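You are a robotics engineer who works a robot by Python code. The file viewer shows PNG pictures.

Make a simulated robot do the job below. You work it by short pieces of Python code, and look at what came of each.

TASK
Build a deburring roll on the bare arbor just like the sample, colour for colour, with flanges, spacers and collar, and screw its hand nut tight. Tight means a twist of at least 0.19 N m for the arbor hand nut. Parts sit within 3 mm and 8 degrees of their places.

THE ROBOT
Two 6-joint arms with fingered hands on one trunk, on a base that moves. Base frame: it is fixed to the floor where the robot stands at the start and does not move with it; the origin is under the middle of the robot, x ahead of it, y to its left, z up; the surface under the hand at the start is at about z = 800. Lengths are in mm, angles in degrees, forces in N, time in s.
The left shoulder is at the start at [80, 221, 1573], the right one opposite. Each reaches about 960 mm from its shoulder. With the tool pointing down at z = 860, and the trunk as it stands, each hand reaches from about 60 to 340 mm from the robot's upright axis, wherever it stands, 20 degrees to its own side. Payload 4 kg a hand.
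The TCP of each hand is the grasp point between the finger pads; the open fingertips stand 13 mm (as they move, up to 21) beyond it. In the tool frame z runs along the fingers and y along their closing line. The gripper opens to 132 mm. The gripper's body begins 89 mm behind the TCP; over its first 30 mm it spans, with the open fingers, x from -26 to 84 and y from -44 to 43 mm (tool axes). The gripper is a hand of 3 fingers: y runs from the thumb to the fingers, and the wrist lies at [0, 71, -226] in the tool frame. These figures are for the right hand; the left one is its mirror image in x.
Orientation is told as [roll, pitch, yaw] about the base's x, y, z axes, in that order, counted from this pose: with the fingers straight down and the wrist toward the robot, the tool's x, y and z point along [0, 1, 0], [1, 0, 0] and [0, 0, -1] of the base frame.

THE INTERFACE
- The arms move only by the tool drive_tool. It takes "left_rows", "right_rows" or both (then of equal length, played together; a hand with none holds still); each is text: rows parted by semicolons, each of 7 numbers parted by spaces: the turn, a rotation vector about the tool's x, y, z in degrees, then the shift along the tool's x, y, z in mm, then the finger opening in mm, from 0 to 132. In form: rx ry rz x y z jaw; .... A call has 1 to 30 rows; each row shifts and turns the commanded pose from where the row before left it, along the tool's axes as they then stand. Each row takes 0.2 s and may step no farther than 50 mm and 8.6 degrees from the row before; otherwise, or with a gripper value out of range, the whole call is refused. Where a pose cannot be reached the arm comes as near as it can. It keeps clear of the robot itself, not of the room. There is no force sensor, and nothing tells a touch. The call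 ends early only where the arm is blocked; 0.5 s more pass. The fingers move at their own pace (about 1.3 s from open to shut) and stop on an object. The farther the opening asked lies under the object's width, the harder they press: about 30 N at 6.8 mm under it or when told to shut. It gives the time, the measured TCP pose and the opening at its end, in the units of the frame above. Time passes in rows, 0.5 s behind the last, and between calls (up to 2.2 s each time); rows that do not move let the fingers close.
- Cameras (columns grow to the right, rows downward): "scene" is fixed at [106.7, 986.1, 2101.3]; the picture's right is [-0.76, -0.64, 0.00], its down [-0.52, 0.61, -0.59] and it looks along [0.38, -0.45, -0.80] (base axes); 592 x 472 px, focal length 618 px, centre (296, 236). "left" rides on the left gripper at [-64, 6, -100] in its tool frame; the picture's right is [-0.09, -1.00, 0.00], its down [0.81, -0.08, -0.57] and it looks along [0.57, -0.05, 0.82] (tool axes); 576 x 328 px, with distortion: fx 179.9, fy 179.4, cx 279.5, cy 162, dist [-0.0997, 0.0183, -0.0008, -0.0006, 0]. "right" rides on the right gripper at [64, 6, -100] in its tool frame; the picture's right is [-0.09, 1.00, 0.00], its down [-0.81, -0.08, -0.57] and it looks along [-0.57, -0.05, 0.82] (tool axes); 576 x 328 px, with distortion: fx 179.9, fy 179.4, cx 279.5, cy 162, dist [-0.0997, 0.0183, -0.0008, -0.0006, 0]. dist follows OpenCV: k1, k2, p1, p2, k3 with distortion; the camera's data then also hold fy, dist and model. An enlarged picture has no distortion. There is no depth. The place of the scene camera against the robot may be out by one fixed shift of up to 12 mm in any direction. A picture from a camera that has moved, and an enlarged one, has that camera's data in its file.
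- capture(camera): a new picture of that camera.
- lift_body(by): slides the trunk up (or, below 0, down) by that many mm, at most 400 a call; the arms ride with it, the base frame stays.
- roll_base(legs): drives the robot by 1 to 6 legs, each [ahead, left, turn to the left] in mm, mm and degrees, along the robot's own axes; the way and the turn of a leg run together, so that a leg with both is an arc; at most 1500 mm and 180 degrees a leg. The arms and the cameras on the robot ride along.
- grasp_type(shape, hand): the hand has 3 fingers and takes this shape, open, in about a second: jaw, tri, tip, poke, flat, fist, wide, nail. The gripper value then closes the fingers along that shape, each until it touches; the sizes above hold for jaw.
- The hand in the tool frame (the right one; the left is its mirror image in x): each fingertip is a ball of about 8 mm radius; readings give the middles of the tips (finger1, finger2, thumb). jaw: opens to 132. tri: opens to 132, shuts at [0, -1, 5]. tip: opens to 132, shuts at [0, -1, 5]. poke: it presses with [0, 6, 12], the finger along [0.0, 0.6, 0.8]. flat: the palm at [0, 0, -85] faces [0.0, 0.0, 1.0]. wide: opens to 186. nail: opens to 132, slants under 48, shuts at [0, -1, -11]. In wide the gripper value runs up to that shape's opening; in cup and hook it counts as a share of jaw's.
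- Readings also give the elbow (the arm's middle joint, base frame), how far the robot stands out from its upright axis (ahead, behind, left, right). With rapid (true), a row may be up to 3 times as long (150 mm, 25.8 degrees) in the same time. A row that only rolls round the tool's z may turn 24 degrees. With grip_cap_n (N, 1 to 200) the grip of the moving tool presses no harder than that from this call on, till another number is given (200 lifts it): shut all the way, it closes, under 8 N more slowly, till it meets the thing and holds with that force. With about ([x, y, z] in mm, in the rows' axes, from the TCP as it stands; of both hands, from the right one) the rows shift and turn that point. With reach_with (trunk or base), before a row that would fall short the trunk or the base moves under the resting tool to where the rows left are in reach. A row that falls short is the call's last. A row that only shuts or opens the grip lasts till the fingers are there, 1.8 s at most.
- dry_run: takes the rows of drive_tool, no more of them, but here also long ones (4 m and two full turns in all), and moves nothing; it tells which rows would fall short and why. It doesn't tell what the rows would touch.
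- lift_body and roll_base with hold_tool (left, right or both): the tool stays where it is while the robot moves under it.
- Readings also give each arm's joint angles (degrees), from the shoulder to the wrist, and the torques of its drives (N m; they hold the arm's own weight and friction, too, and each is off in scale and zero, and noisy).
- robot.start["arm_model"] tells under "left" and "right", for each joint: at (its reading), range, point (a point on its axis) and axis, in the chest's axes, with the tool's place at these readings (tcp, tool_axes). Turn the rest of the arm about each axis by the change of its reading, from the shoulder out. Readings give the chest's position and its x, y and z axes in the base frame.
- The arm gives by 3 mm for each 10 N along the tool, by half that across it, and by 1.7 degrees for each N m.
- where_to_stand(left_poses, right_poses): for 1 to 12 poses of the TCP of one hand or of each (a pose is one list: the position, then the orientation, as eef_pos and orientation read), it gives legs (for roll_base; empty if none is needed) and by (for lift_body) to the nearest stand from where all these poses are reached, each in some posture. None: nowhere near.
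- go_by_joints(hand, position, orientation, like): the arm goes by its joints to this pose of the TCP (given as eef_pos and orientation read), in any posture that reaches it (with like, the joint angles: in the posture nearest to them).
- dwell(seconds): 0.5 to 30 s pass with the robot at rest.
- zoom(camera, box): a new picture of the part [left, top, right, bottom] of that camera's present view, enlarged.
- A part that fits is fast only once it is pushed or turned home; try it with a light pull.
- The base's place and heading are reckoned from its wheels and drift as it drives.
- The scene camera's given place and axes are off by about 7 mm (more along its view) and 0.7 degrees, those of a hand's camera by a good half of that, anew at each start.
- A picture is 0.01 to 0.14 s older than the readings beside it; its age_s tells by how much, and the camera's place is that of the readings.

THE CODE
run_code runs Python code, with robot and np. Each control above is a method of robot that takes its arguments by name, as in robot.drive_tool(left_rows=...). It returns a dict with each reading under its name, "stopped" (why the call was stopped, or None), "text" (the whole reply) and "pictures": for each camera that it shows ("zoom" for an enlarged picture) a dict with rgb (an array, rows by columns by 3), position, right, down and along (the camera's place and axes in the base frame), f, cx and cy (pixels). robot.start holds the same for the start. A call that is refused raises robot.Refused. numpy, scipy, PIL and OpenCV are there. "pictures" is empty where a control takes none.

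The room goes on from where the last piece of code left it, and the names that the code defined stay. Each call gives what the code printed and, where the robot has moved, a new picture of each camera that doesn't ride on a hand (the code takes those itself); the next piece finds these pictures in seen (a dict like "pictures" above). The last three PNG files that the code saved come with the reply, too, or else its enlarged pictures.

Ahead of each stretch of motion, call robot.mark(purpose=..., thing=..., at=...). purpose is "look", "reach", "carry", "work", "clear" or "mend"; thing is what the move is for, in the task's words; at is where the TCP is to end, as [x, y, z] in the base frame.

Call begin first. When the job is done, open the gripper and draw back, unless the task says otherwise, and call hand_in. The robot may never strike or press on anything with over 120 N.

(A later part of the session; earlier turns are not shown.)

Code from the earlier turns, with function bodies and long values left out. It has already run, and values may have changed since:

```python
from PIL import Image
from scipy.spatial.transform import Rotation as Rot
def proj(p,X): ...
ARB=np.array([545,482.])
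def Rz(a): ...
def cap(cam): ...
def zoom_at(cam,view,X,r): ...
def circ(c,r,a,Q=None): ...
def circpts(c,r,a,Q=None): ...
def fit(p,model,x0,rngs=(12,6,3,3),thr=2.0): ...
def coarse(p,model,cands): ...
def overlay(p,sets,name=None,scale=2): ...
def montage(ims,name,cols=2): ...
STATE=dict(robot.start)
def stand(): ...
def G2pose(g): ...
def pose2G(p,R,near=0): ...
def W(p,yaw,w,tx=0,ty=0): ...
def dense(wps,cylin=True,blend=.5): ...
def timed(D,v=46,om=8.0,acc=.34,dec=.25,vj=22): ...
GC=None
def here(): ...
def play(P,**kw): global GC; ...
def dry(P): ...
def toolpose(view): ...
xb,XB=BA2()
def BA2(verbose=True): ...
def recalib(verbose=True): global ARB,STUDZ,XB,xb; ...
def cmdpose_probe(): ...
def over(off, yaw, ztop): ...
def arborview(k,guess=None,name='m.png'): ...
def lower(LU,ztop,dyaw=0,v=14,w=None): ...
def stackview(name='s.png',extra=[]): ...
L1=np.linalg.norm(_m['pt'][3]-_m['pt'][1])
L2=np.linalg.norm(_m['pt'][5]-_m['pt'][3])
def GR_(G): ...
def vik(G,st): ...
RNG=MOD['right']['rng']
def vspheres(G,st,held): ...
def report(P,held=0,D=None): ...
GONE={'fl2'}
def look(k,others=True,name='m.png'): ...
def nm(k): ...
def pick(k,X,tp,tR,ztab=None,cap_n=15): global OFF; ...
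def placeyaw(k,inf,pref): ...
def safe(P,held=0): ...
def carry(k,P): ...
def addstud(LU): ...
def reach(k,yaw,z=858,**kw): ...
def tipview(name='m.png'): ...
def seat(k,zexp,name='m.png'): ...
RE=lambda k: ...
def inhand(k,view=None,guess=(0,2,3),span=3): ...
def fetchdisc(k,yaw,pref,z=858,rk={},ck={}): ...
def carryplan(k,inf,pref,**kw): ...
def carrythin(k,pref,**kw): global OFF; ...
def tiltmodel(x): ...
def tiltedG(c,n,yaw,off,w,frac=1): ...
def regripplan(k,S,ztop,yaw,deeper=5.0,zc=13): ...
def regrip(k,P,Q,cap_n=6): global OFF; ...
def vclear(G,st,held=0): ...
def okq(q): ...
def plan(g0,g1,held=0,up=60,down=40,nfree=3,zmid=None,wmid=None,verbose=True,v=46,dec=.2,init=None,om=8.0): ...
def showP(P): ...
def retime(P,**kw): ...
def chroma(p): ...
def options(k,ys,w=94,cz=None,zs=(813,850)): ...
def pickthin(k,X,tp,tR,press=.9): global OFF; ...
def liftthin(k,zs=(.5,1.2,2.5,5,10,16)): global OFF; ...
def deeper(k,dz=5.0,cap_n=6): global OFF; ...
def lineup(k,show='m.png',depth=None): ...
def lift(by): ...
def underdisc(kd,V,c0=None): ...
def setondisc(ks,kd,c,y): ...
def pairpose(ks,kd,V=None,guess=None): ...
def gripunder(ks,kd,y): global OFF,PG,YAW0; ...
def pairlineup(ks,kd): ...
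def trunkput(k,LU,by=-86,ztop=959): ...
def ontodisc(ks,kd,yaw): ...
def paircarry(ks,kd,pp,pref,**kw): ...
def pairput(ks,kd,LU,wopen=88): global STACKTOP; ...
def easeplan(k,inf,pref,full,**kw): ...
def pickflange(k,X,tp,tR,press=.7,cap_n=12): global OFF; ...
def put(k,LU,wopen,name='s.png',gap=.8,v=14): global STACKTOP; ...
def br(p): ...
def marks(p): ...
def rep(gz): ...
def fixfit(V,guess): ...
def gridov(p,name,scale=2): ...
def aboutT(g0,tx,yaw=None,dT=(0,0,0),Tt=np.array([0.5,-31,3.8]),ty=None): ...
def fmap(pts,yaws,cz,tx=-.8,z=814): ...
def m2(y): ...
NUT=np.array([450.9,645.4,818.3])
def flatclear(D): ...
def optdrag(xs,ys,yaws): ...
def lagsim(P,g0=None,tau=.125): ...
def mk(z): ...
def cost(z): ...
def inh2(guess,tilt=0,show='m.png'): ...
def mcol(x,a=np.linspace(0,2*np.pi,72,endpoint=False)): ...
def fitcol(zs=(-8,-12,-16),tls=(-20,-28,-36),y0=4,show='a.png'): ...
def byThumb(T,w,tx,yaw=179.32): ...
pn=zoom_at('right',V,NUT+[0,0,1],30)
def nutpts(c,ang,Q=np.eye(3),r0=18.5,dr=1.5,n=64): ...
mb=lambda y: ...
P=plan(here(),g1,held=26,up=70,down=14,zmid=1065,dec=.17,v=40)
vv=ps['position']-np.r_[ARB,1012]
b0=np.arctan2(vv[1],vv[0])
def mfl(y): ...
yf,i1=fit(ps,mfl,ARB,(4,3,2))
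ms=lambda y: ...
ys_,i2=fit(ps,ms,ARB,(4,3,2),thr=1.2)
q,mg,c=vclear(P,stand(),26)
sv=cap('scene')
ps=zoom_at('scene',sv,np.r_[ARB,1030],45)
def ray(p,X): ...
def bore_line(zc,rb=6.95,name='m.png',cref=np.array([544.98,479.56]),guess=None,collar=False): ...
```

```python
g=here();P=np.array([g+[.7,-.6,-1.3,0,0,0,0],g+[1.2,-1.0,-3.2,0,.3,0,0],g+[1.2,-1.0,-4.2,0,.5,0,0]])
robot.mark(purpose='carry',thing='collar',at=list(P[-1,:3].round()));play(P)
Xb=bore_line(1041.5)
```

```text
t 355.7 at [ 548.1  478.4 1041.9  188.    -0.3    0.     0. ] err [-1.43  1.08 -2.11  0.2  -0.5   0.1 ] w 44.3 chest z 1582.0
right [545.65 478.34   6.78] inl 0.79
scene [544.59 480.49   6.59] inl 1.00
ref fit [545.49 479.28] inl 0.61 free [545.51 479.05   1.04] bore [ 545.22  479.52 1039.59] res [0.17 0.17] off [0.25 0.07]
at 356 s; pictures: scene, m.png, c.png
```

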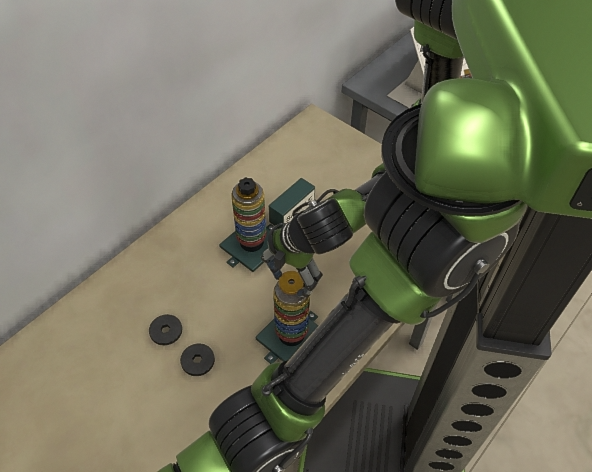

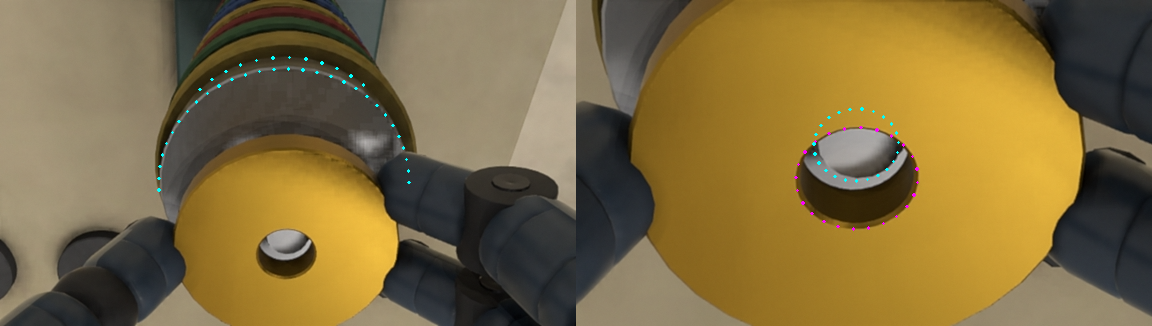

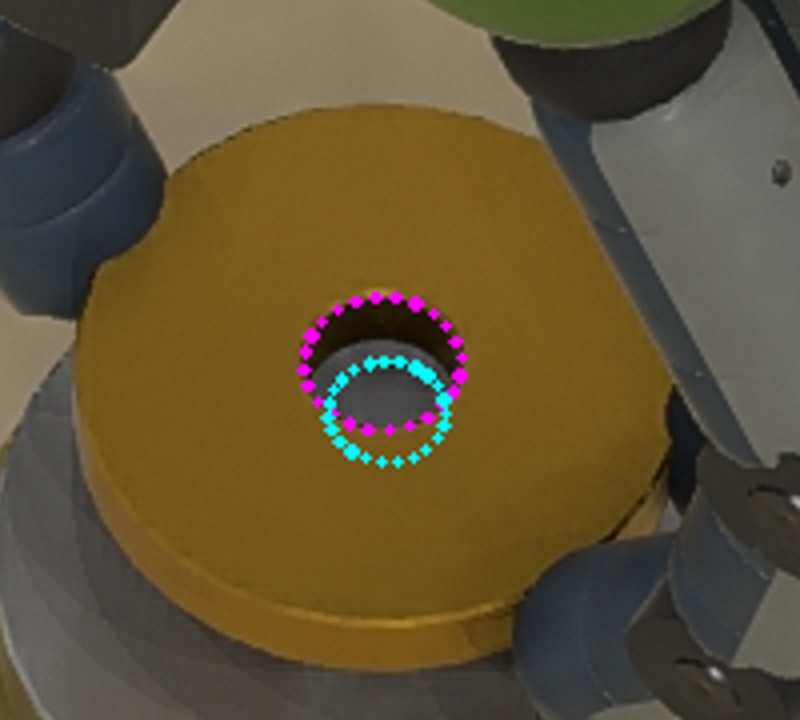

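```python
g=here();P=np.array([g+[0,0,-z,0,0,0,0] for z in (1.5,4.5,8.5,12,14.3)]);c=P[-1].copy();c[6]=60
robot.mark(purpose='carry',thing='collar',at=list(P[-1,:3].round()));play(np.vstack([P,P[-1],c]))
STACKTOP=1020
V=cap('right');overlay(zoom_at('right',V,np.r_[ARB,1020],44),[],'a.png',scale=2)
sv=cap('scene');ps=zoom_at('scene',sv,np.r_[ARB,1020],42);vv=ps['position']-np.r_[ARB,1020];b0=np.arctan2(vv[1],vv[0]);lat=np.array([-np.sin(b0),np.cos(b0)])
def mc(y):
    c=np.array([544.97,479.45])+lat*y[1];L=[circpts(np.r_[c,y[0]-.2],25.8,b0+np.r_[np.linspace(-1.4,.3,24),np.linspace(2.6,3.7,16)]),circpts(np.r_[c,y[0]-7.7],26,b0+np.linspace(-1.3,.3,24))]
    return np.concatenate([l[0] for l in L]),np.concatenate([l[1] for l in L])
y=coarse(ps,mc,[[z,l] for z in np.arange(1017,1030,.5) for l in (-.7,0,.7)]);y,i=fit(ps,mc,y,(2,1.5));print('collar top, lateral',y,i['inl']);overlay(ps,[(i['uv'][::2],'magenta')],'b.png',scale=2)
```

```text
t 357.9 at [ 548.1  478.4 1027.6  188.    -0.3    0.    60. ] err [-1.23  0.98 -1.51  0.2  -0.5   0.1 ] w 58.8 chest z 1582.0
collar top, lateral [1019.54   -0.45] 0.703125
at 358 s; pictures: scene, a.png, b.png
```

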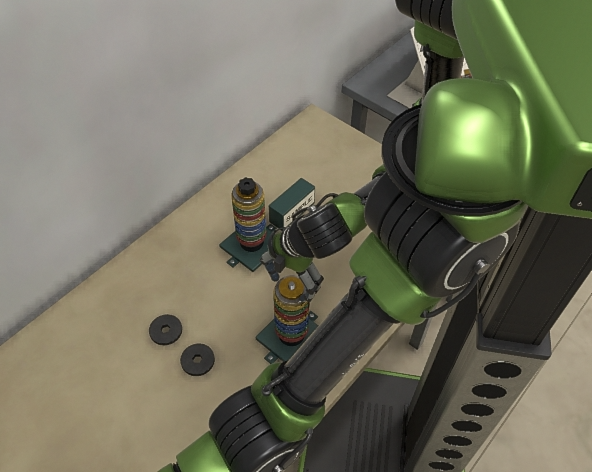

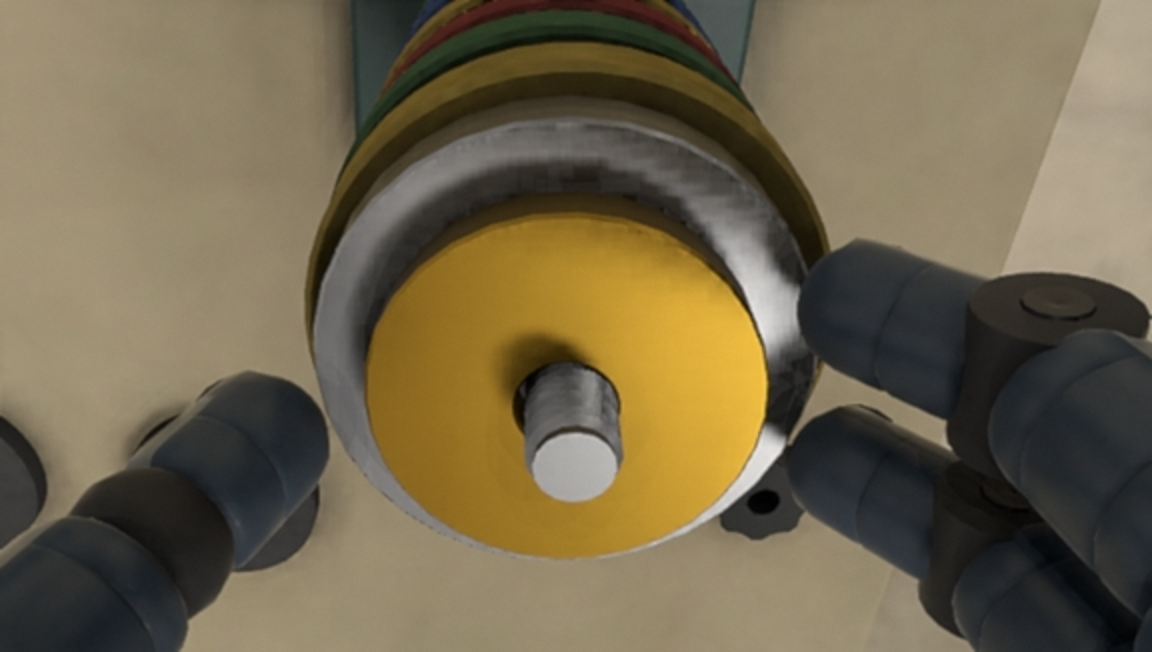

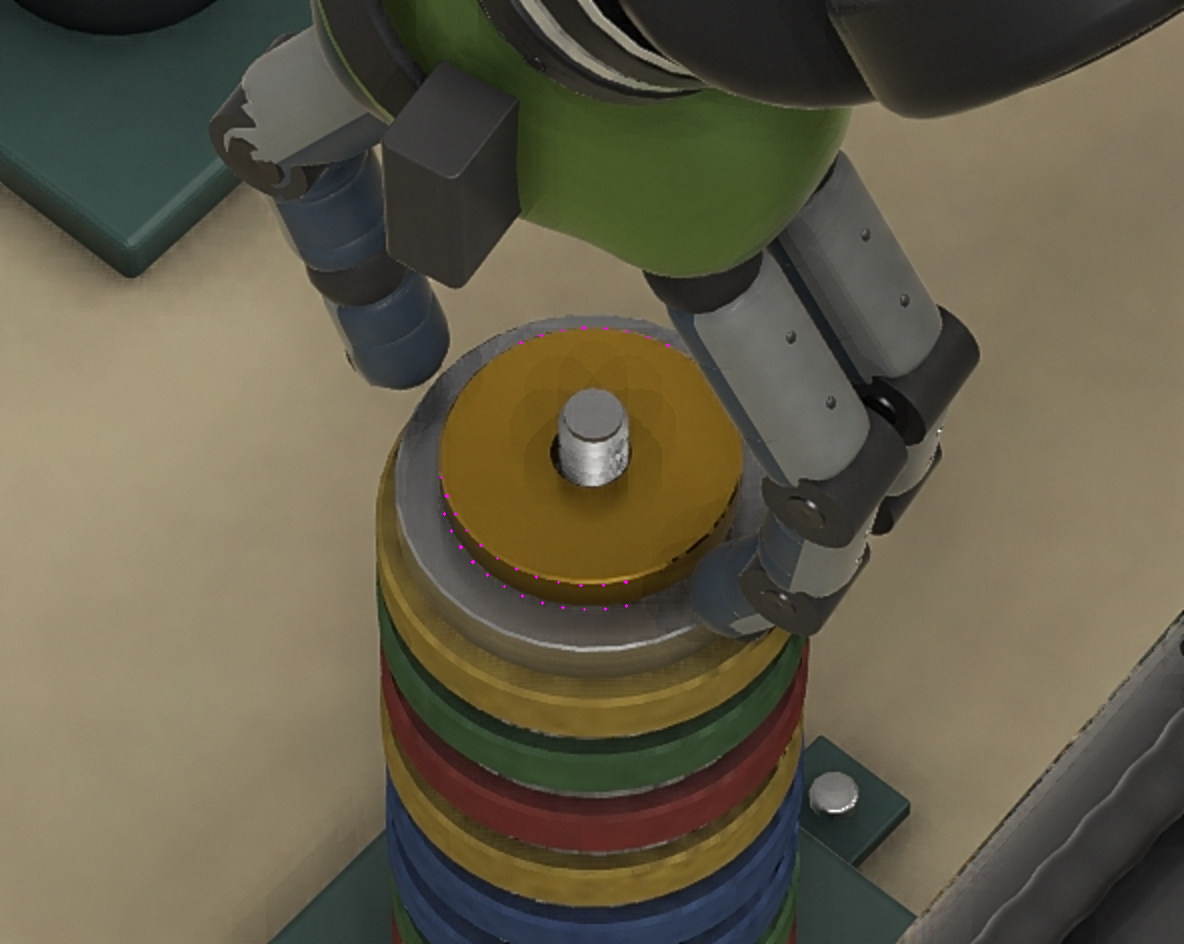

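```python
print(RNG,L1,L2,stand())
def yawrange(st,zs=(1034,1047),mmin=5):
    ys=np.arange(-200,361,4.);ok=np.ones(len(ys),bool);M=np.full(len(ys),99.)
    for z in zs:
        G=np.array([W([*ARB,z],y,40) for y in ys]);q,mg,c=vclear(G,st,0);M=np.minimum(M,mg);ok&=(mg>mmin)&(c['body']>0)&(c['sample']>20)
    ok[1:]&=np.abs(np.diff(q[:,6]))<40
    best=(0,0,0);i=0
    while i<len(ys):
        if ok[i]:
            j=i
            while j+1<len(ys) and ok[j+1]: j+=1
            if ys[j]-ys[i]>best[0]: best=(ys[j]-ys[i],ys[i],ys[j],round(M[i+3:j-2].min(),1) if j-i>6 else 0)
            i=j
        i+=1
    return tuple(float(v) for v in best)
x0,y0,h0,_=stand()
for back in (200,240,280,320,360):
    for cz in (1583,1540,1500):
        st=(x0-back*np.cos(np.radians(h0)),y0-back*np.sin(np.radians(h0)),h0,cz)
        q,mg,c=vclear(np.array([W([*NUT[:2],816],y,50) for y in (180,200,220,240)]),st,0)
        print(back,cz,yawrange(st),'nut',mg.round(0))
```

```text
[[-107.  107.]
 [ -66.  124.]
 [   0.    0.]
 [   2.  147.]
 [-164.  164.]
 [-115.  115.]
 [-172.  172.]] 376.92029661454956 344.1466402567371 (292.9, 353.5, 30.2, 1582.0)
200 1583 (84.0, -112.0, -28.0, 12.4) nut [-62. -42. -26. -17.]
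200 1540 (72.0, 152.0, 224.0, 13.0) nut [-26.  -6.  11.  16.]
200 1500 (64.0, -200.0, -136.0, 12.5) nut [ 5. 27. 34. 18.]
240 1583 (88.0, 136.0, 224.0, 12.2) nut [-84. -64. -49. -40.]
240 1540 (76.0, -112.0, -36.0, 12.5) nut [-50. -29. -13.  -4.]
240 1500 (68.0, -112.0, -44.0, 12.2) nut [-19.   2.  19.  16.]
280 1583 (92.0, -116.0, -24.0, 12.5) nut [-108.  -88.  -74.  -66.]
280 1540 (80.0, -112.0, -32.0, 11.7) nut [-75. -54. -39. -31.]
280 1500 (72.0, -112.0, -40.0, 11.5) nut [-45. -24.  -8.   1.]
320 1583 (100.0, -116.0, -16.0, 11.1) nut [-134. -114. -100.  -93.]
320 1540 (88.0, -116.0, -28.0, 11.8) nut [-102.  -81.  -66.  -59.]
320 1500 (80.0, -116.0, -36.0, 11.5) nut [-73. -52. -36. -28.]
360 1583 (104.0, -116.0, -12.0, 14.4) nut [-162. -142. -128. -122.]
360 1540 (96.0, -116.0, -20.0, 11.4) nut [-130. -110.  -95.  -88.]
360 1500 (84.0, -116.0, -32.0, 12.4) nut [-102.  -81.  -66.  -59.]
at 358 s; pictures: none, as the robot has not moved
```

```python
for back in (0,320,400):
    st=(x0-back*np.cos(np.radians(h0)),y0-back*np.sin(np.radians(h0)),h0,1585)
    ys=np.arange(-120,241,30);G=np.array([W([*ARB,1036],y,40) for y in ys]);q,S,E,Wp,R,d0=vik(G,st);print(back,S[0] if np.ndim(S)>1 else S);print(np.c_[ys,q,d0].round(0))
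```

```text
0 [ 470.87  200.8  1585.  ]
[[-120.  -50.  -25.    0.  127.  -14.  -65. -158.  391.]
 [ -90.  -40.  -25.    0.  127.   14.  -65.  159.  391.]
 [ -60.  -33.  -21.    0.  124.   33.  -80.  124.  405.]
 [ -30.  -31.  -15.    0.  120.   41. -101.  100.  427.]
 [   0.  -32.  -10.    0.  115.   40. -119.   78.  451.]
 [  30.  -36.   -6.    0.  111.   32. -134.   53.  471.]
 [  60.  -42.   -3.    0.  108.   13. -144.   20.  482.]
 [  90.  -48.   -3.    0.  108.  -13. -144.  -20.  482.]
 [ 120.  -53.   -6.    0.  111.  -32. -134.  -53.  471.]
 [ 150.  -57.  -10.    0.  115.  -40. -119.  -78.  451.]
 [ 180.  -59.  -15.    0.  120.  -41. -101. -100.  427.]
 [ 210.  -57.  -21.    0.  124.  -33.  -81. -124.  405.]
 [ 240.  -50.  -25.    0.  127.  -14.  -65. -158.  391.]]
320 [ 194.3    39.83 1585.  ]
[[-120.  -20.   17.    0.   83.    7.  -61.  169.  589.]
 [ -90.  -16.   20.    0.   79.   28.  -70.  134.  603.]
 [ -60.  -14.   25.    0.   70.   38.  -86.  105.  630.]
 [ -30.  -14.   32.    0.   59.   39. -101.   79.  662.]
 [   0.  -16.   40.    0.   46.   30. -113.   51.  690.]
 [  30.  -19.   46.    0.   35.   14. -118.   21.  707.]
 [  60.  -22.   48.    0.   32.   -6. -119.   -9.  711.]
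 [  90.  -25.   43.    0.   41.  -24. -116.  -39.  699.]
 [ 120.  -28.   36.    0.   54.  -36. -107.  -68.  675.]
 [ 150.  -28.   28.    0.   66.  -40.  -92.  -94.  643.]
 [ 180.  -27.   22.    0.   76.  -34.  -76. -121.  613.]
 [ 210.  -24.   18.    0.   82.  -17.  -64. -153.  593.]
 [ 240.  -20.   17.    0.   83.    7.  -61.  169.  589.]]
400 [ 125.16   -0.41 1585.  ]
[[-120.  -17.   31.    0.   62.   10.  -54.  164.  654.]
 [ -90.  -14.   34.    0.   56.   31.  -64.  127.  669.]
 [ -60.  -12.   43.    0.   41.   40.  -77.   96.  698.]
 [ -30.  -13.   56.    0.   16.   38.  -87.   66.  731.]
 [   0.  -14.   57.    0.   16.   27. -103.   43.  759.]
 [  30.  -17.   57.    0.   16.   12. -112.   18.  776.]
 [  60.  -20.   57.    0.   16.   -7. -113.  -11.  778.]
 [  90.  -22.   57.    0.   16.  -24. -106.  -37.  764.]
 [ 120.  -24.   56.    0.   16.  -36.  -91.  -60.  739.]
 [ 150.  -25.   46.    0.   35.  -40.  -80.  -88.  706.]
 [ 180.  -24.   36.    0.   53.  -34.  -67. -119.  676.]
 [ 210.  -21.   31.    0.   61.  -16.  -56. -154.  656.]
 [ 240.  -17.   31.    0.   62.   10.  -54.  164.  654.]]
at 358 s; pictures: none, as the robot has not moved
```

```python
def nutshape(ang,n=96,R=20.2,rv=17.9,half=17.5):
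    # 8 scallops between short crests; ang = direction of a crest
    P=[];T=[]
    h=np.radians(half);e=np.array([R*np.cos(h),R*np.sin(h)]);s=e[0]-rv;rho=(e[1]**2+s*s)/(2*s);am=np.arcsin(e[1]/rho)
    t=np.linspace(-am,am,n//8+2)[1:-1];p=np.c_[rv+rho-rho*np.cos(t),rho*np.sin(t)];tt=np.c_[np.sin(t),np.cos(t)]
    p=np.vstack([p,[R*np.cos(np.pi/8),R*np.sin(np.pi/8)]]);tt=np.vstack([tt,[-np.sin(np.pi/8),np.cos(np.pi/8)]])
    for k in range(8):
        M=Rz(ang-22.5+45*k)[:2,:2];P.append(p@M.T);T.append(tt@M.T)
    P=np.concatenate(P);T=np.concatenate(T);return np.c_[P,0*P[:,0]],np.c_[T,0*T[:,0]]
def nutmodel(c,ang,Q=np.eye(3),rb=6.3,**kw):
    P,T=nutshape(ang,**kw);P2,T2=circpts(c,rb,np.linspace(0,2*np.pi,40,endpoint=False),Q);return np.r_[np.asarray(c)+P@Q.T,P2],np.r_[T@Q.T,T2]
mn=lambda y:nutmodel(y[:3],y[3],rb=y[4],R=y[5],rv=y[6])
y=coarse(pn,mn,[[453+i,648+j,819.4,a,6.6,20.2,17.9] for i in (-1,0,1) for j in (-1,0,1) for a in range(0,45,3)])
y4,i=fit(pn,lambda z:mn(np.r_[z,6.6,20.2,17.9]),y[:4],(5,3,2),thr=1.0);print(y4,i['inl'])
y7,i=fit(pn,lambda z:mn(np.r_[z[:2],819.4,z[2:]]),np.r_[453,648,y4[3],6.6,20.2,17.9],(4,3,2),thr=1.0);print(y7,i['inl'])
overlay(pn,[(i['uv'],'magenta')],'a.png',scale=2)
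fmap([(451,645)],np.arange(170,251,10),1582,tx=0,z=817)
```

```text
[452.54 647.42 819.51   2.34] 0.6527777777777778
[452.63 647.67   2.45   6.29  20.21  17.92] 0.8263888888888888
(451, 645) 170:10/18bod 180:20/25bod 190:29/32bod 200:35/38bod 210:35/43bod 220:36/47bod 230:33/51bod 240:27/54bod 250:21/56bod
at 358 s; pictures: a.png
```

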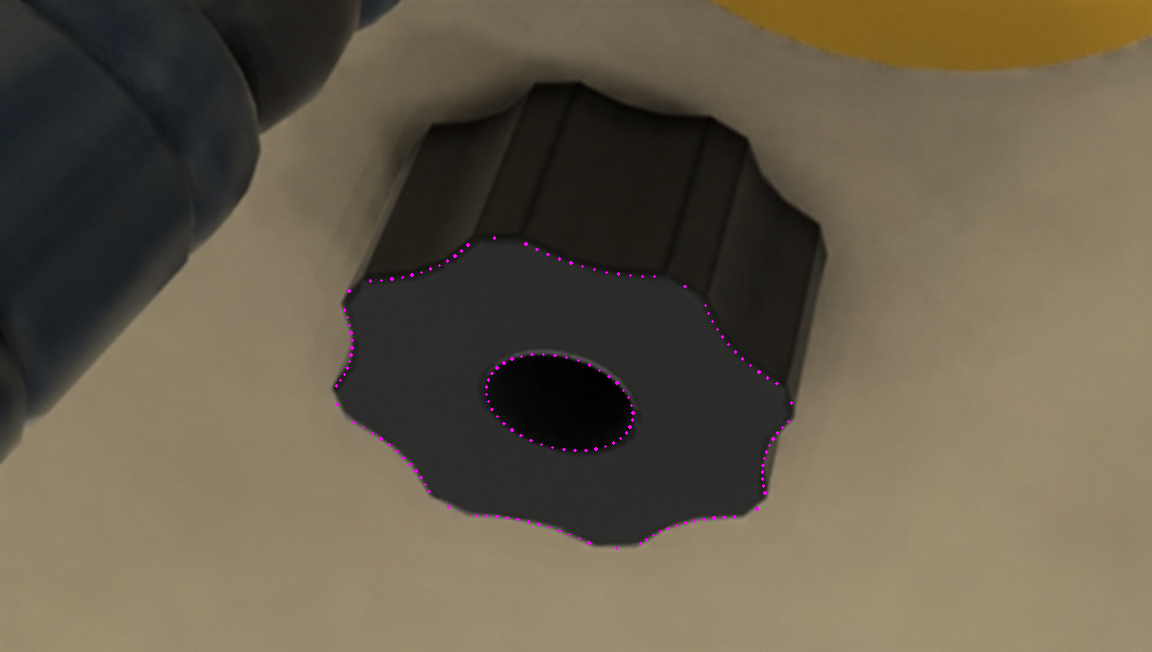

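```python
XB['nut']=np.array([451.5,646.3,818.3]);g1=W([452.8,645.3,849],227.4,56,-.8)
P=plan(here(),g1,up=45,down=55,zmid=1040,v=46,dec=.2);print(P.round(0));q,mg,c=vclear(lagsim(P),stand(),0);print({k:round(v.min()) for k,v in c.items()},c['stack'][:30:5].round(),mg.min());dry(P)
```

```text
rows 12 margin 17.2 {'sample': 190, 'wall': 416, 'sign': 290, 'stud': 20, 'stack': -6, 'table': 21, 'ring': 1, 'body': 35} zmax 1058 tilt 1 max dq [3. 4. 0. 9. 1. 8. 3.]
cost 12.7
[[ 548.  479. 1036.  188.   -0.    0.   60.]
 [ 544.  488. 1054.  189.   -0.    0.   60.]
 [ 529.  517. 1058.  194.   -0.    0.   58.]
 [ 509.  551. 1047.  200.   -0.    0.   56.]
 [ 498.  569. 1010.  206.   -0.    0.   56.]
 [ 486.  589.  975.  211.   -0.    0.   56.]
 [ 472.  612.  942.  218.   -0.    0.   56.]
 [ 462.  630.  913.  223.   -1.    0.   56.]
 [ 456.  640.  887.  226.   -1.    0.   56.]
 [ 453.  644.  867.  227.   -1.    0.   56.]
 [ 453.  645.  854.  227.   -1.    0.   56.]
 [ 453.  645.  849.  227.   -1.    0.   56.]]
{'sample': 191, 'wall': 416, 'sign': 290, 'stud': 21, 'stack': -6, 'table': 22, 'ring': -7, 'body': 36} [-6. -6. -4. -1.  4. 10.] 18.126492031781027
every row is in reach
at 358 s; pictures: scene
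```

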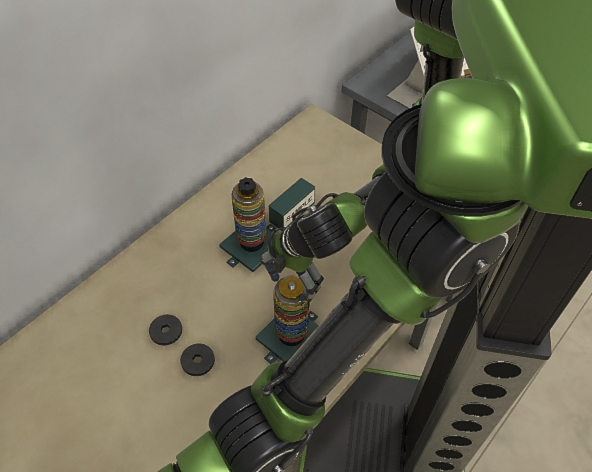

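```python
print(c['stack'][30:].min());assert c['stack'][30:].min()>9
robot.mark(purpose='reach',thing='hand nut',at=[452,646,818]);play(P)
def nutfit(V,guess,ang=None,span=4,cam='right',name='a.png',free=False,R=28):
    p=zoom_at(cam,V,guess,R);mn=lambda y:nutmodel(y[:3],y[3]);gq=np.arange(-span,span+.01,.6)
    mb=lambda y:circpts(y[:3],6.3,np.linspace(0,2*np.pi,40,endpoint=False))
    y=coarse(p,mb,[[guess[0]+i,guess[1]+j,guess[2]] for i in gq for j in gq]);y2,_=fit(p,lambda z:mb(np.r_[z,guess[2]]),y[:2],(4,3),thr=1.)
    u_=ray(p,np.r_[y2,guess[2]]);cand=[np.r_[np.r_[y2,guess[2]]+u_*s,a] for s in (-4,-2,0,2,4) for a in (np.arange(0,45,2.5) if ang is None else ang+np.arange(-10,10.1,2.5))]
    y=coarse(p,mn,cand);y,i=fit(p,mn,y,(4,3,2),thr=1.)
    if free:
        mt=lambda z:nutmodel(z[:3],z[3],Rot.from_rotvec([z[4],z[5],0],degrees=True).as_matrix());y,i=fit(p,mt,np.r_[y,0,0],(3,2),thr=1.)
    if name: overlay(p,[(i['uv'],'magenta')],name,scale=2)
    return y,dict(i,p=p)
V=cap('right');tp,tR=toolpose(V);yn,i=nutfit(V,XB['nut']+[0,0,1]);print(yn.round(2),i['inl'],'tool',tp,tp-GC[:3],'in tool',(tR.T@(yn[:3]-tp)).round(2),'yaw',pose2G(tp,tR,near=227)[3:])
```

```text
14.755484818854342
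t 360.8 at [452.8 645.3 849.  227.4  -0.8   0.   56. ] err [-3.1  1.1 -2.  -0.1 -0.1 -0.1] w 55.6 chest z 1583.2
[453.24 645.88 819.57   2.16] 0.7708333333333334 tool [451.71 646.36 847.19] [-1.09  1.06 -1.81] in tool [ 1.48 -1.15 27.61] yaw [227.27  -0.98  -0.07]
at 361 s; pictures: scene, a.png
```

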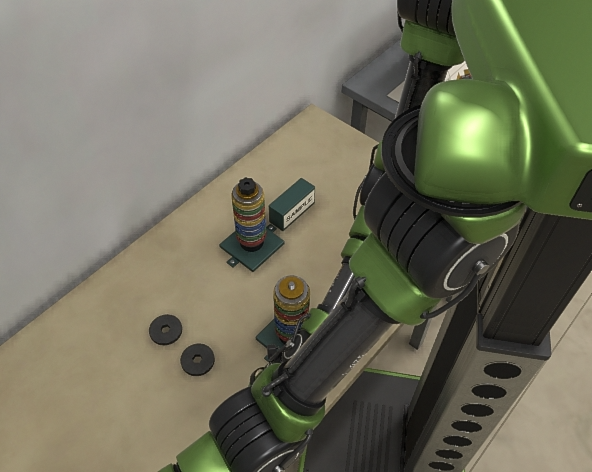

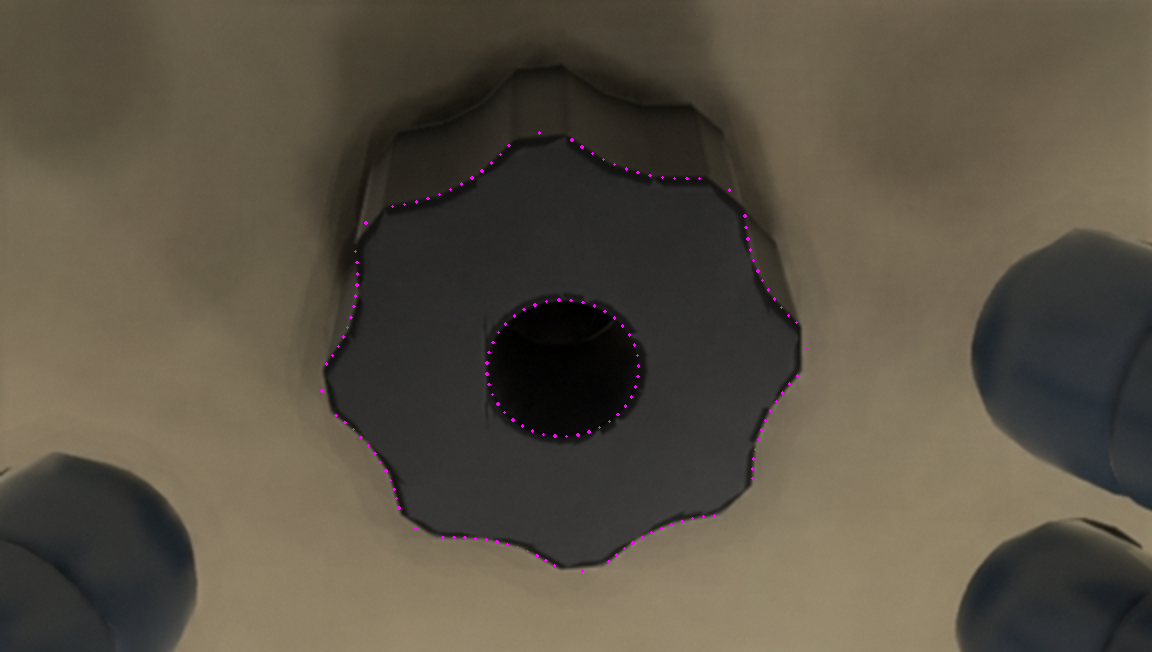

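```python
d=yn[:3]-(tp+tR@np.array([0,1.5,-3.3]));print(d)
g=here();a=g.copy();a[:3]+=d*[1,1,.4];a[6]=50;b=g.copy();b[:3]+=d;b[6]=46
P=timed(dense([g,a,b],cylin=False),v=20,acc=.5,dec=.22);c=b.copy();c[6]=0
robot.mark(purpose='reach',thing='hand nut',at=list(b[:3].round()))
play(np.vstack([P,b,c]),grip_cap_n=15)
def nuthand(gz=-3.3,name='a.png'):
    V=cap('right');tp,tR=toolpose(V);y,i=nutfit(V,tp+tR@np.array([0,1.5,gz]),name=name,free=True,span=3)
    o=tR.T@(y[:3]-tp);yaw=pose2G(tp,tR,near=GC[3])[3]
    print('nut',y.round(2),'inl %.2f'%i['inl'],'in tool',o.round(2),'phase vs hand %.1f'%((y[3]-yaw+22.5)%45-22.5),'tool-GC',(tp-GC[:3]).round(1),'tips',STATE['right_fingertips'],'tq',STATE['right_joint torques'])
    return o,y,dict(i,V=V,tp=tp,tR=tR)
OFF,yn,inf=nuthand()
```

```text
[  2.5    0.58 -30.95]
t 363.5 at [455.3 645.9 818.  227.4  -0.8   0.    0. ] err [-2.4   2.42 -0.45 -0.1  -0.1  -0.1 ] w 33.1 chest z 1583.2
nut [451.83 645.69 818.75   3.5    0.3   -0.74] inl 0.63 in tool [-0.53  2.2  -1.48] phase vs hand 1.2 tool-GC [-1.6  1.  -0.8] tips [[12.4, 25.2, 5.0], [-11.5, 25.1, 5.1], [-0.2, -22.9, 3.2]] tq [-0.62, 11.5, -0.82, 5.46, -0.66, 0.11, 0.21]
at 364 s; pictures: scene, a.png
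```

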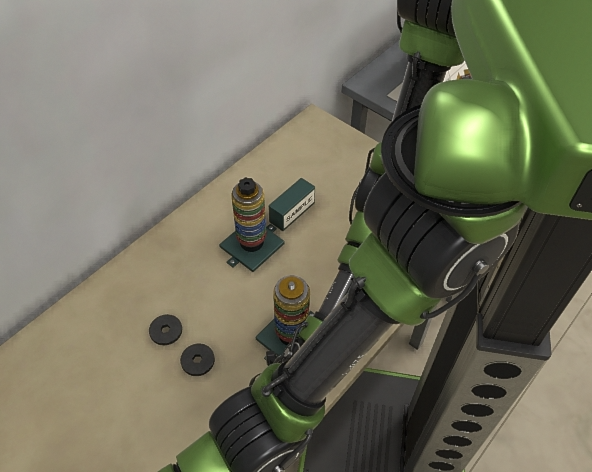

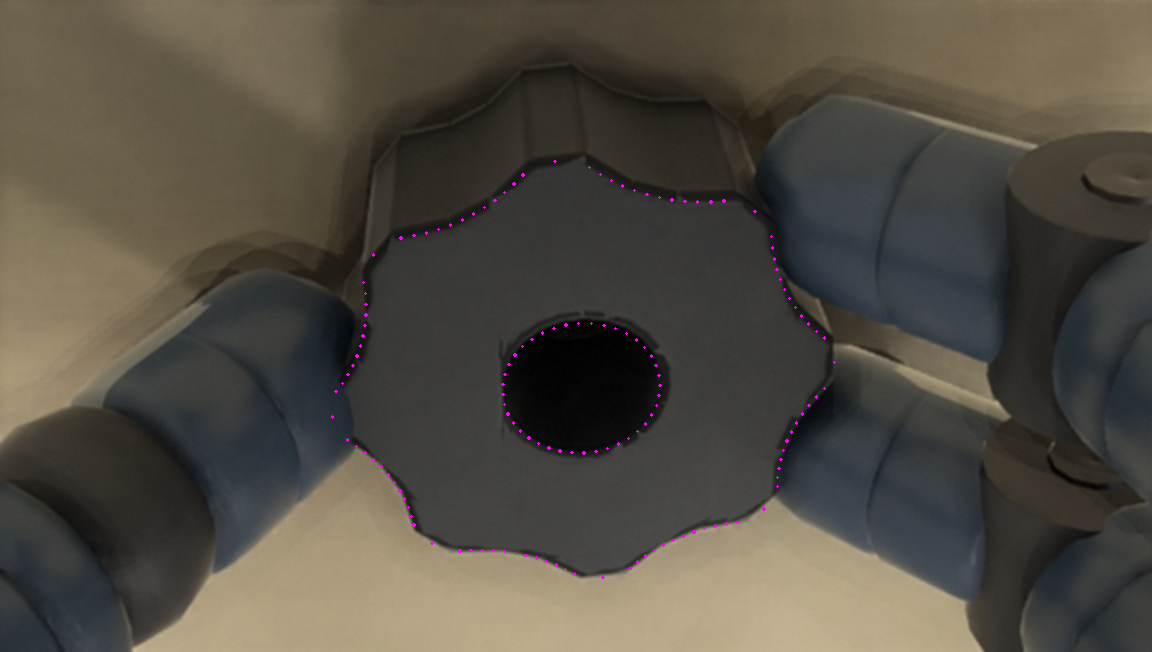

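```python
AX=np.array([544.97,479.45])
g1=W([0,0,0],245,0,-.8);g1[:3]=np.r_[AX,STUDZ+18+6]-G2pose(g1)[1]@OFF+[1.8,-1.2,.8]
P=plan(here(),g1,held=20,up=70,down=16,zmid=1075,dec=.17,v=44);print(P.round(0))
L_=lagsim(P);q,mg,c=vclear(L_,stand(),20);print({k:round(v.min()) for k,v in c.items()},mg.min(),q[-1].round())
e=np.linalg.norm(L_[:,:2]-AX,axis=1);print('nut bottom over stud',(L_[e<32,2]-17-STUDZ).min(),'over stack',(L_[e<64,2]-17-1020).min());dry(P)
assert (L_[e<32,2]-17-STUDZ).min()>4 and (L_[e<64,2]-17-1020).min()>8 and c['stack'].min()>12 and mg.min()>3
robot.mark(purpose='carry',thing='hand nut',at=list(P[-1,:3].round()));play(P);print(STATE['right_joint angles'],STATE['right joints allow a turn about the tool\'s z of'])
OFF,yn,inf=nuthand(OFF[2])
sv=cap('scene');ps=zoom_at('scene',sv,np.r_[ARB,1040],45);overlay(ps,[],'b.png',scale=2);overlay(zoom_at('right',inf['V'],np.r_[ARB,1035],50),[],'c.png',scale=2)
```

```text
rows 13 margin 4.8 {'sample': 202, 'wall': 400, 'sign': 306, 'stud': 9, 'stack': 19, 'table': -9, 'ring': 1, 'body': 30} zmax 1064 tilt 1 max dq [ 4.  4.  0. 11.  3.  4.  7.]
cost 11.7
[[ 455.  646.  826.  227.   -1.    0.    0.]
 [ 457.  644.  846.  228.   -1.    0.    0.]
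 [ 462.  636.  879.  229.   -1.    0.    0.]
 [ 470.  623.  916.  230.   -1.    0.    0.]
 [ 480.  606.  952.  233.   -0.    0.    0.]
 [ 490.  587.  987.  235.   -0.    0.    0.]
 [ 500.  566. 1021.  238.   -0.    0.    0.]
 [ 510.  548. 1051.  240.    0.    0.    0.]
 [ 524.  524. 1057.  242.   -0.    0.    0.]
 [ 536.  504. 1062.  243.   -0.    0.    0.]
 [ 544.  489. 1064.  244.   -1.    0.    0.]
 [ 548.  481. 1060.  245.   -1.    0.    0.]
 [ 548.  480. 1056.  245.   -1.    0.    0.]]
{'sample': 202, 'wall': 400, 'sign': 307, 'stud': 10, 'stack': 13, 'table': -9, 'ring': -4, 'body': 30} 4.850670294953858 [ -47.  -24.    0.  130.   -8.  -68. -167.]
nut bottom over stud 6.315156826927705 over stack 11.581971988569421
every row is in reach
t 366.6 at [ 548.2  480.  1055.7  245.    -0.8    0.     0. ] err [-0.76  2.   -2.85  0.1  -0.   -0.2 ] w 32.8 chest z 1583.3
[-47.5, -24.6, 0.0, 129.8, -8.6, -66.8, -166.6] [80.0, 0.0]
nut [ 546.52  479.85 1053.04   21.12    1.54   -0.33] inl 0.53 in tool [-0.85  2.04 -1.04] phase vs hand 1.0 tool-GC [-0.   1.3 -3.7] tips [[11.9, 24.8, 5.0], [-11.0, 24.1, 5.2], [-0.2, -22.9, 3.2]] tq [-0.29, 0.82, -0.77, 6.72, -0.3, 0.42, 0.14]
at 367 s; pictures: scene, a.png, b.png, c.png
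```

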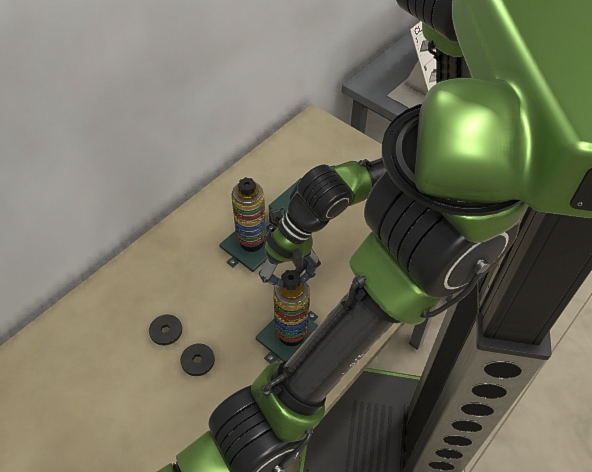

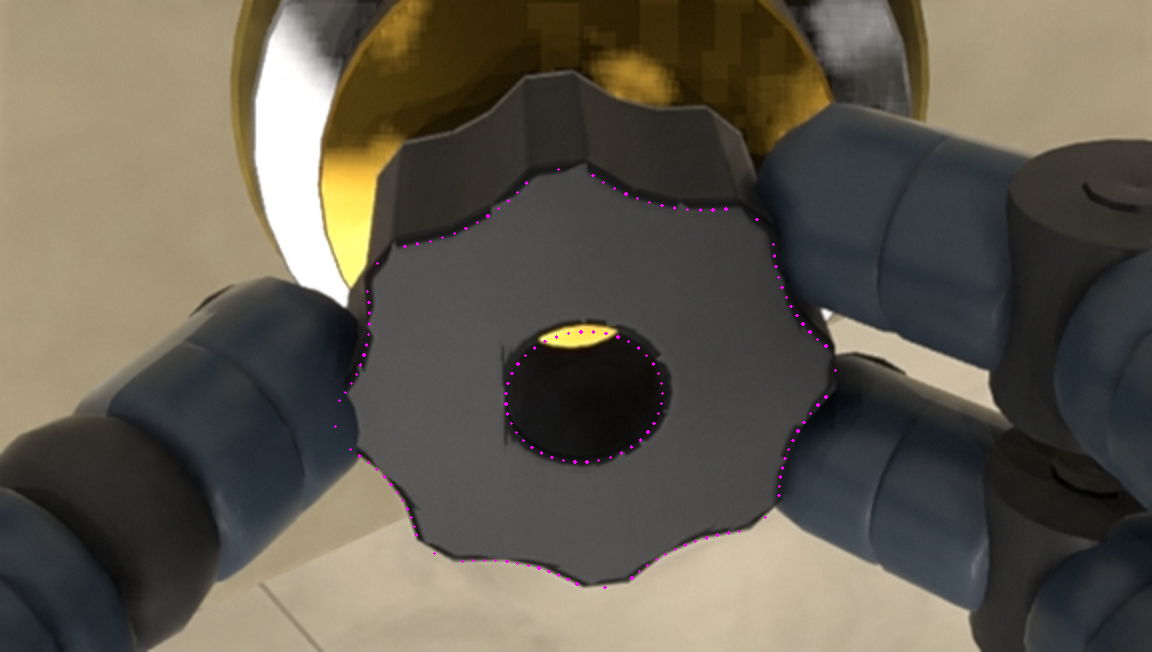

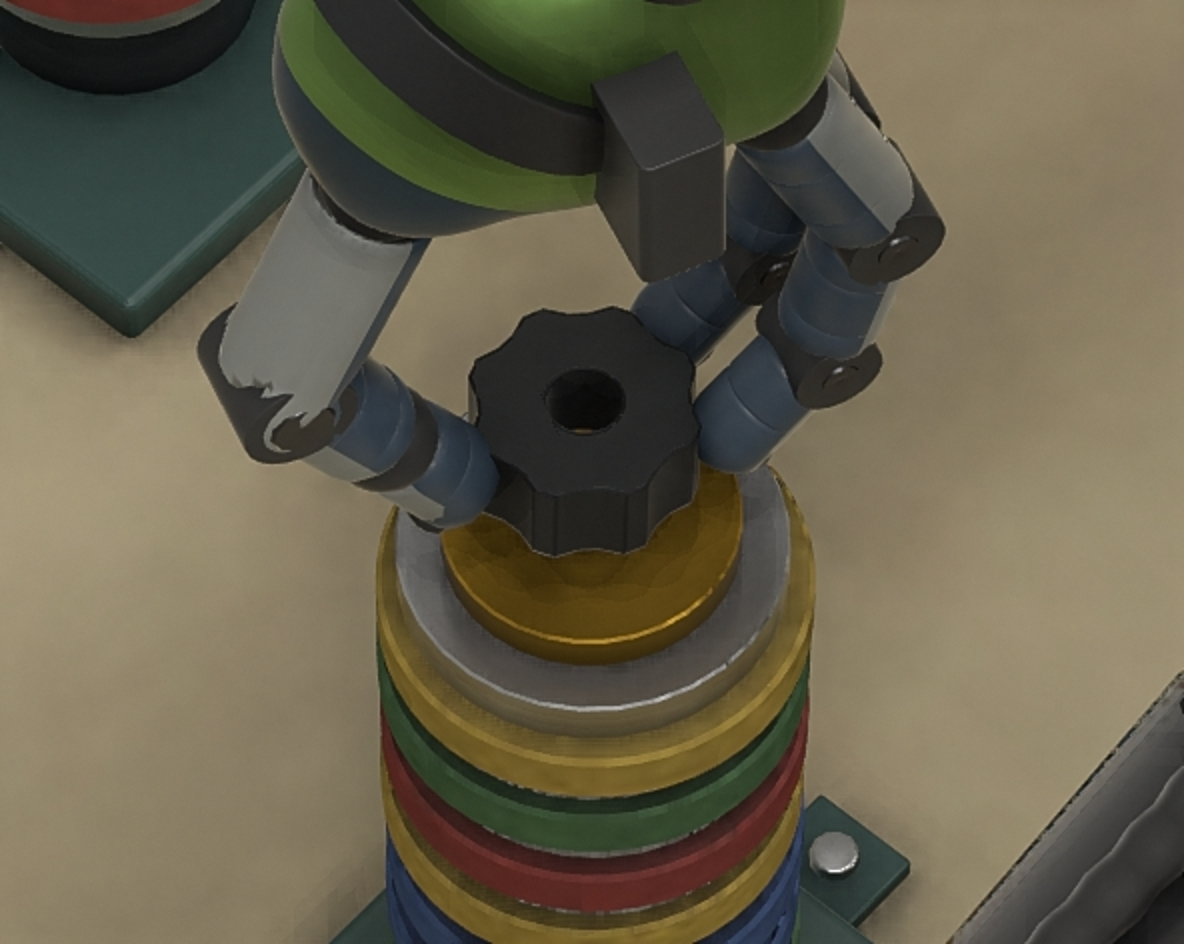

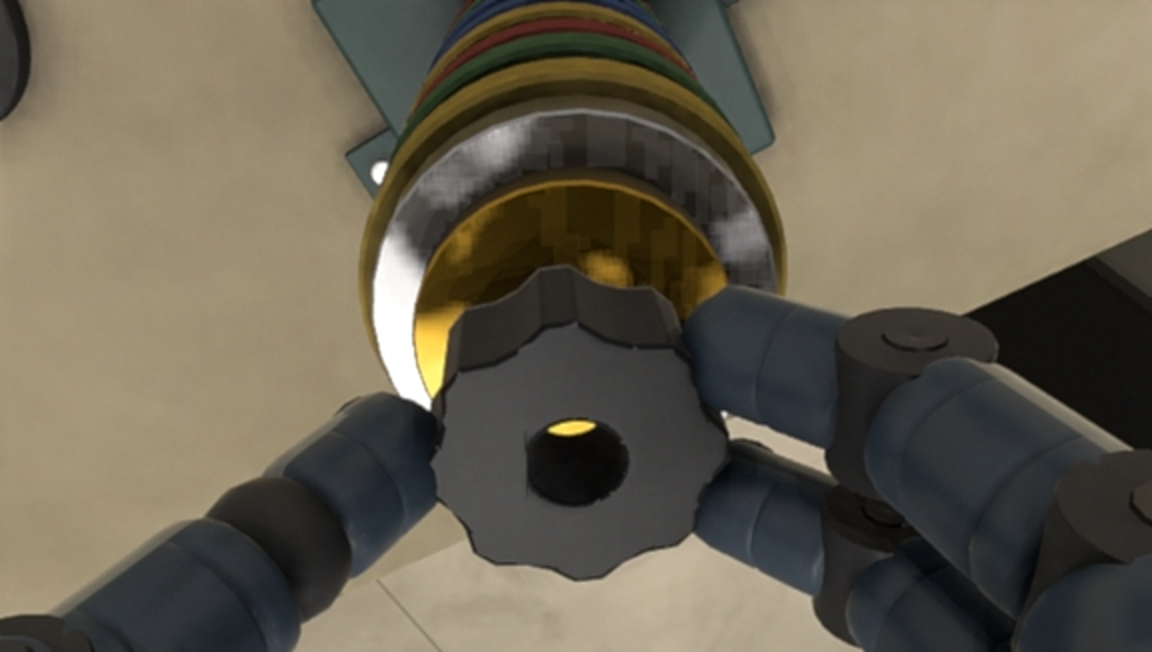

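```python
def refshift(V):
    pf=zoom_at('right',V,np.r_[ARB,1014],46);vv=pf['position']-np.r_[ARB,1012];b0=np.arctan2(vv[1],vv[0]);cf=np.array([544.98,479.56])
    def mf(y):
        L=[circpts([y[0],y[1],1011.8+y[2]],33.8,b0+np.linspace(-1.45,1.45,70)),circpts([y[0],y[1],1002.2+y[2]],34,b0+np.linspace(-.6,.6,16))]
        return np.concatenate([l[0] for l in L]),np.concatenate([l[1] for l in L])
    gq=np.arange(-3,3.1,.4);y=coarse(pf,mf,[[cf[0]+i,cf[1]+j,0] for i in gq for j in gq]);y3,i1=fit(pf,mf,y,(3,2,2),thr=1.2)
    return np.r_[cf-y3[:2],-y3[2]],overlay(pf,[(i1['uv'][::2],'cyan')],scale=1),i1['inl']
def nutscene(z,ang=None,axis=False):
    sv=cap('scene');p=zoom_at('scene',sv,np.r_[AX,z-6],34);vv=p['position']-np.r_[AX,z];b0=np.arctan2(vv[1],vv[0]);lat=np.array([-np.sin(b0),np.cos(b0)])
    cen=(lambda y:np.r_[AX+lat*y[0],y[1]]) if axis else (lambda y:np.r_[y[0],y[1],z])
    def m(y):
        c=cen(y);P,T=nutmodel(c,y[2],rb=6.5,R=20.0,rv=17.7);P2,T2=nutshape(y[2],R=20.1,rv=17.9);k=(P2[:,:2]@[np.cos(b0),np.sin(b0)])>5
        return np.r_[P,(c-[0,0,18]+P2)[k]],np.r_[T,T2[k]]
    angs=np.arange(0,45,3) if ang is None else ang+np.arange(-6,6.1,3)
    cand=[[l,z+dz,a] for l in (-.6,0,.6) for dz in np.arange(-5,5.1,.5) for a in angs] if axis else [[AX[0]+i,AX[1]+j,a] for i in np.arange(-3,3.1,.6) for j in np.arange(-3,3.1,.6) for a in angs]
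    y=coarse(p,m,cand);y,i=fit(p,m,y,(3,2,1.5),thr=1.0)
    return cen(y),y[2],dict(i,p=p,im=overlay(p,[(i['uv'][::2],'magenta')],scale=1),lat=y[0])
def nutline(z):
    V=cap('right');sh,im,inl=refshift(V);y,i=nutfit(V,np.r_[AX,z],name=None,span=3.6);Xs,a,i2=nutscene(z,y[3])
    out=[(i['p']['position']+sh,ray(i['p'],y[:3])),(i2['p']['position'],ray(i2['p'],Xs))];A=np.zeros((3,3));b=np.zeros(3)
    for o,u_ in out: M=np.eye(3)-np.outer(u_,u_);A+=M;b+=M@o
    X=np.linalg.solve(A,b);print('shift',sh.round(2),'%.2f'%inl,'hand',(y[:3]+sh).round(2),'%.1f %.2f'%(y[3],i['inl']),'scene',Xs.round(2),'%.1f %.2f'%(a,i2['inl']),'\n-> nut top',X.round(2),'off',(X[:2]-AX).round(2),'res %.2f'%np.linalg.norm(np.cross(X-out[0][0],out[0][1])))
    montage([im,overlay(i['p'],[(i['uv'][::2],'magenta')],scale=1)],'m.png');i2['im'].resize((1184,944),Image.BICUBIC).save('b.png');return X,a
Xn,an=nutline(1053.5)
```

```text
shift [-1.47  1.3   1.63] 0.72 hand [ 545.46  481.07 1055.26] 21.8 0.51 scene [ 546.66  479.54 1053.5 ] 21.6 0.73 
-> nut top [ 545.74  480.8  1055.84] off [0.77 1.35] res 0.12
at 367 s; pictures: m.png, b.png
```

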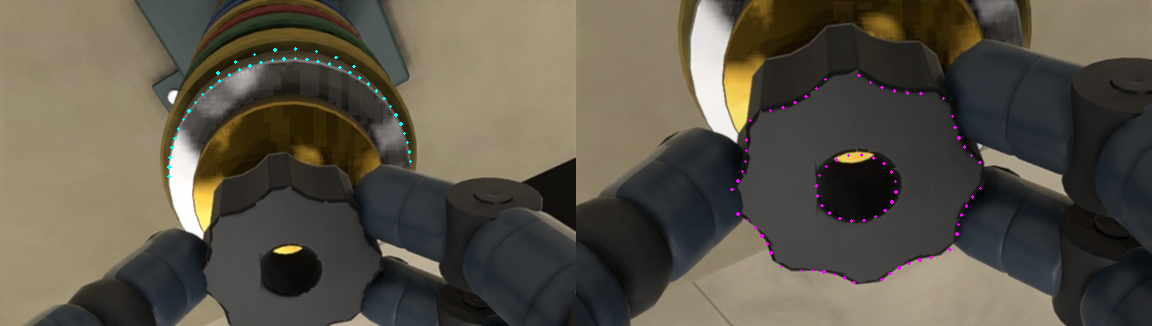

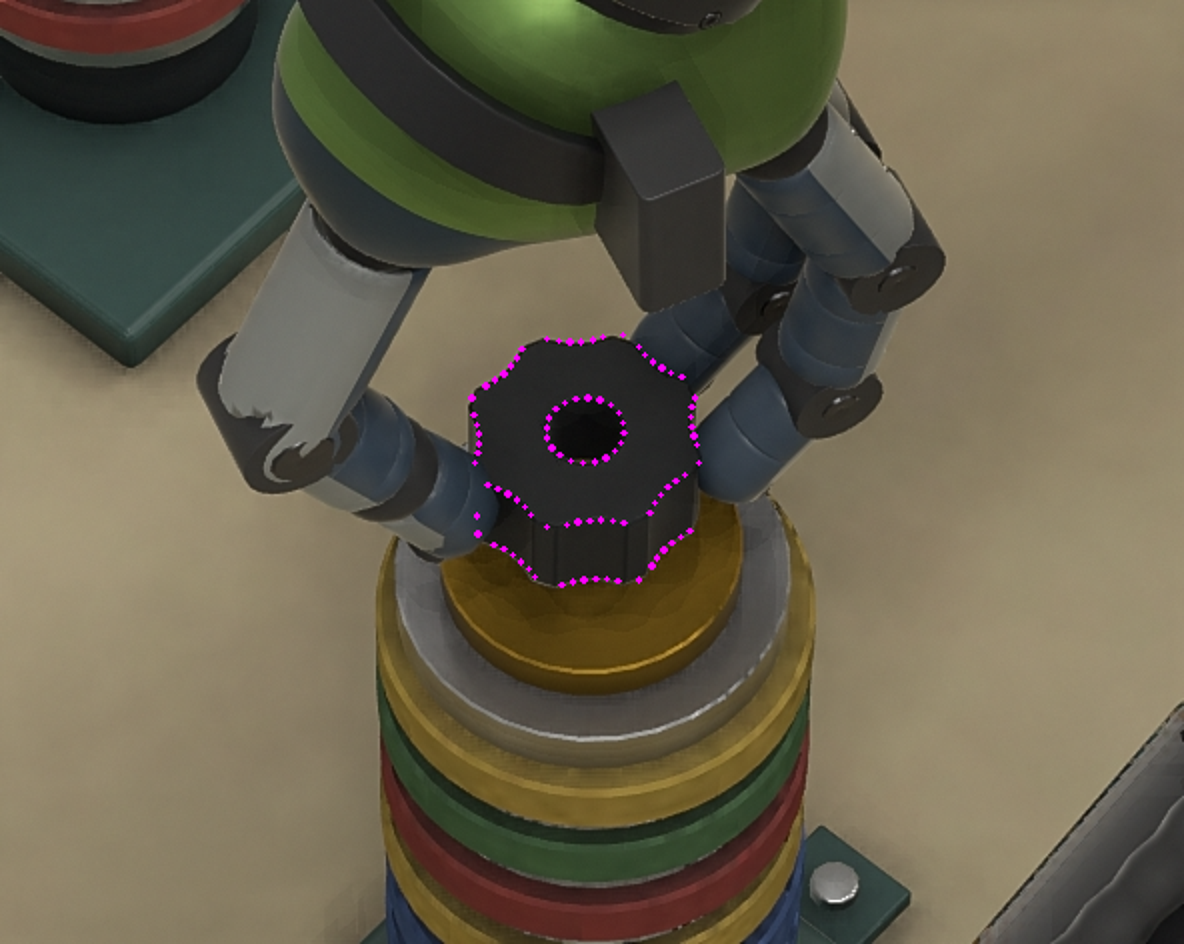

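```python
g=here();P=np.array([g+[-.6*f,-1.1*f,-z,0,0,0,0] for f,z in ((.7,1.2),(1,3),(1,4.8),(1,6.2),(1,7.2))])
robot.mark(purpose='carry',thing='hand nut',at=list(P[-1,:3].round()));play(P)
OFF,yn,inf=nuthand(OFF[2],name=None);Xn,an=nutline(1048.5)
```

```text
t 367.7 at [ 547.6  478.9 1048.5  245.    -0.8    0.     0. ] err [-1.86  2.4   0.25  0.1  -0.   -0.2 ] w 33.0 chest z 1583.3
nut [ 544.48  479.31 1049.23   21.13    1.13   -0.19] inl 0.57 in tool [-0.76  1.79 -1.09] phase vs hand 0.9 tool-GC [-1.7  1.7 -0.3] tips [[11.9, 24.8, 5.0], [-11.0, 24.1, 5.2], [-0.2, -24.6, 3.9]] tq [-0.81, 0.65, -0.77, 6.72, -0.42, 0.43, 0.23]
shift [-0.82  0.85  7.36] 0.72 hand [ 544.04  480.07 1057.14] 21.7 0.58 scene [ 545.85  478.3  1048.5 ] 21.9 0.69 
-> nut top [ 542.94  481.08 1054.88] off [-2.03  1.63] res 0.43
at 368 s; pictures: scene, m.png, b.png
```

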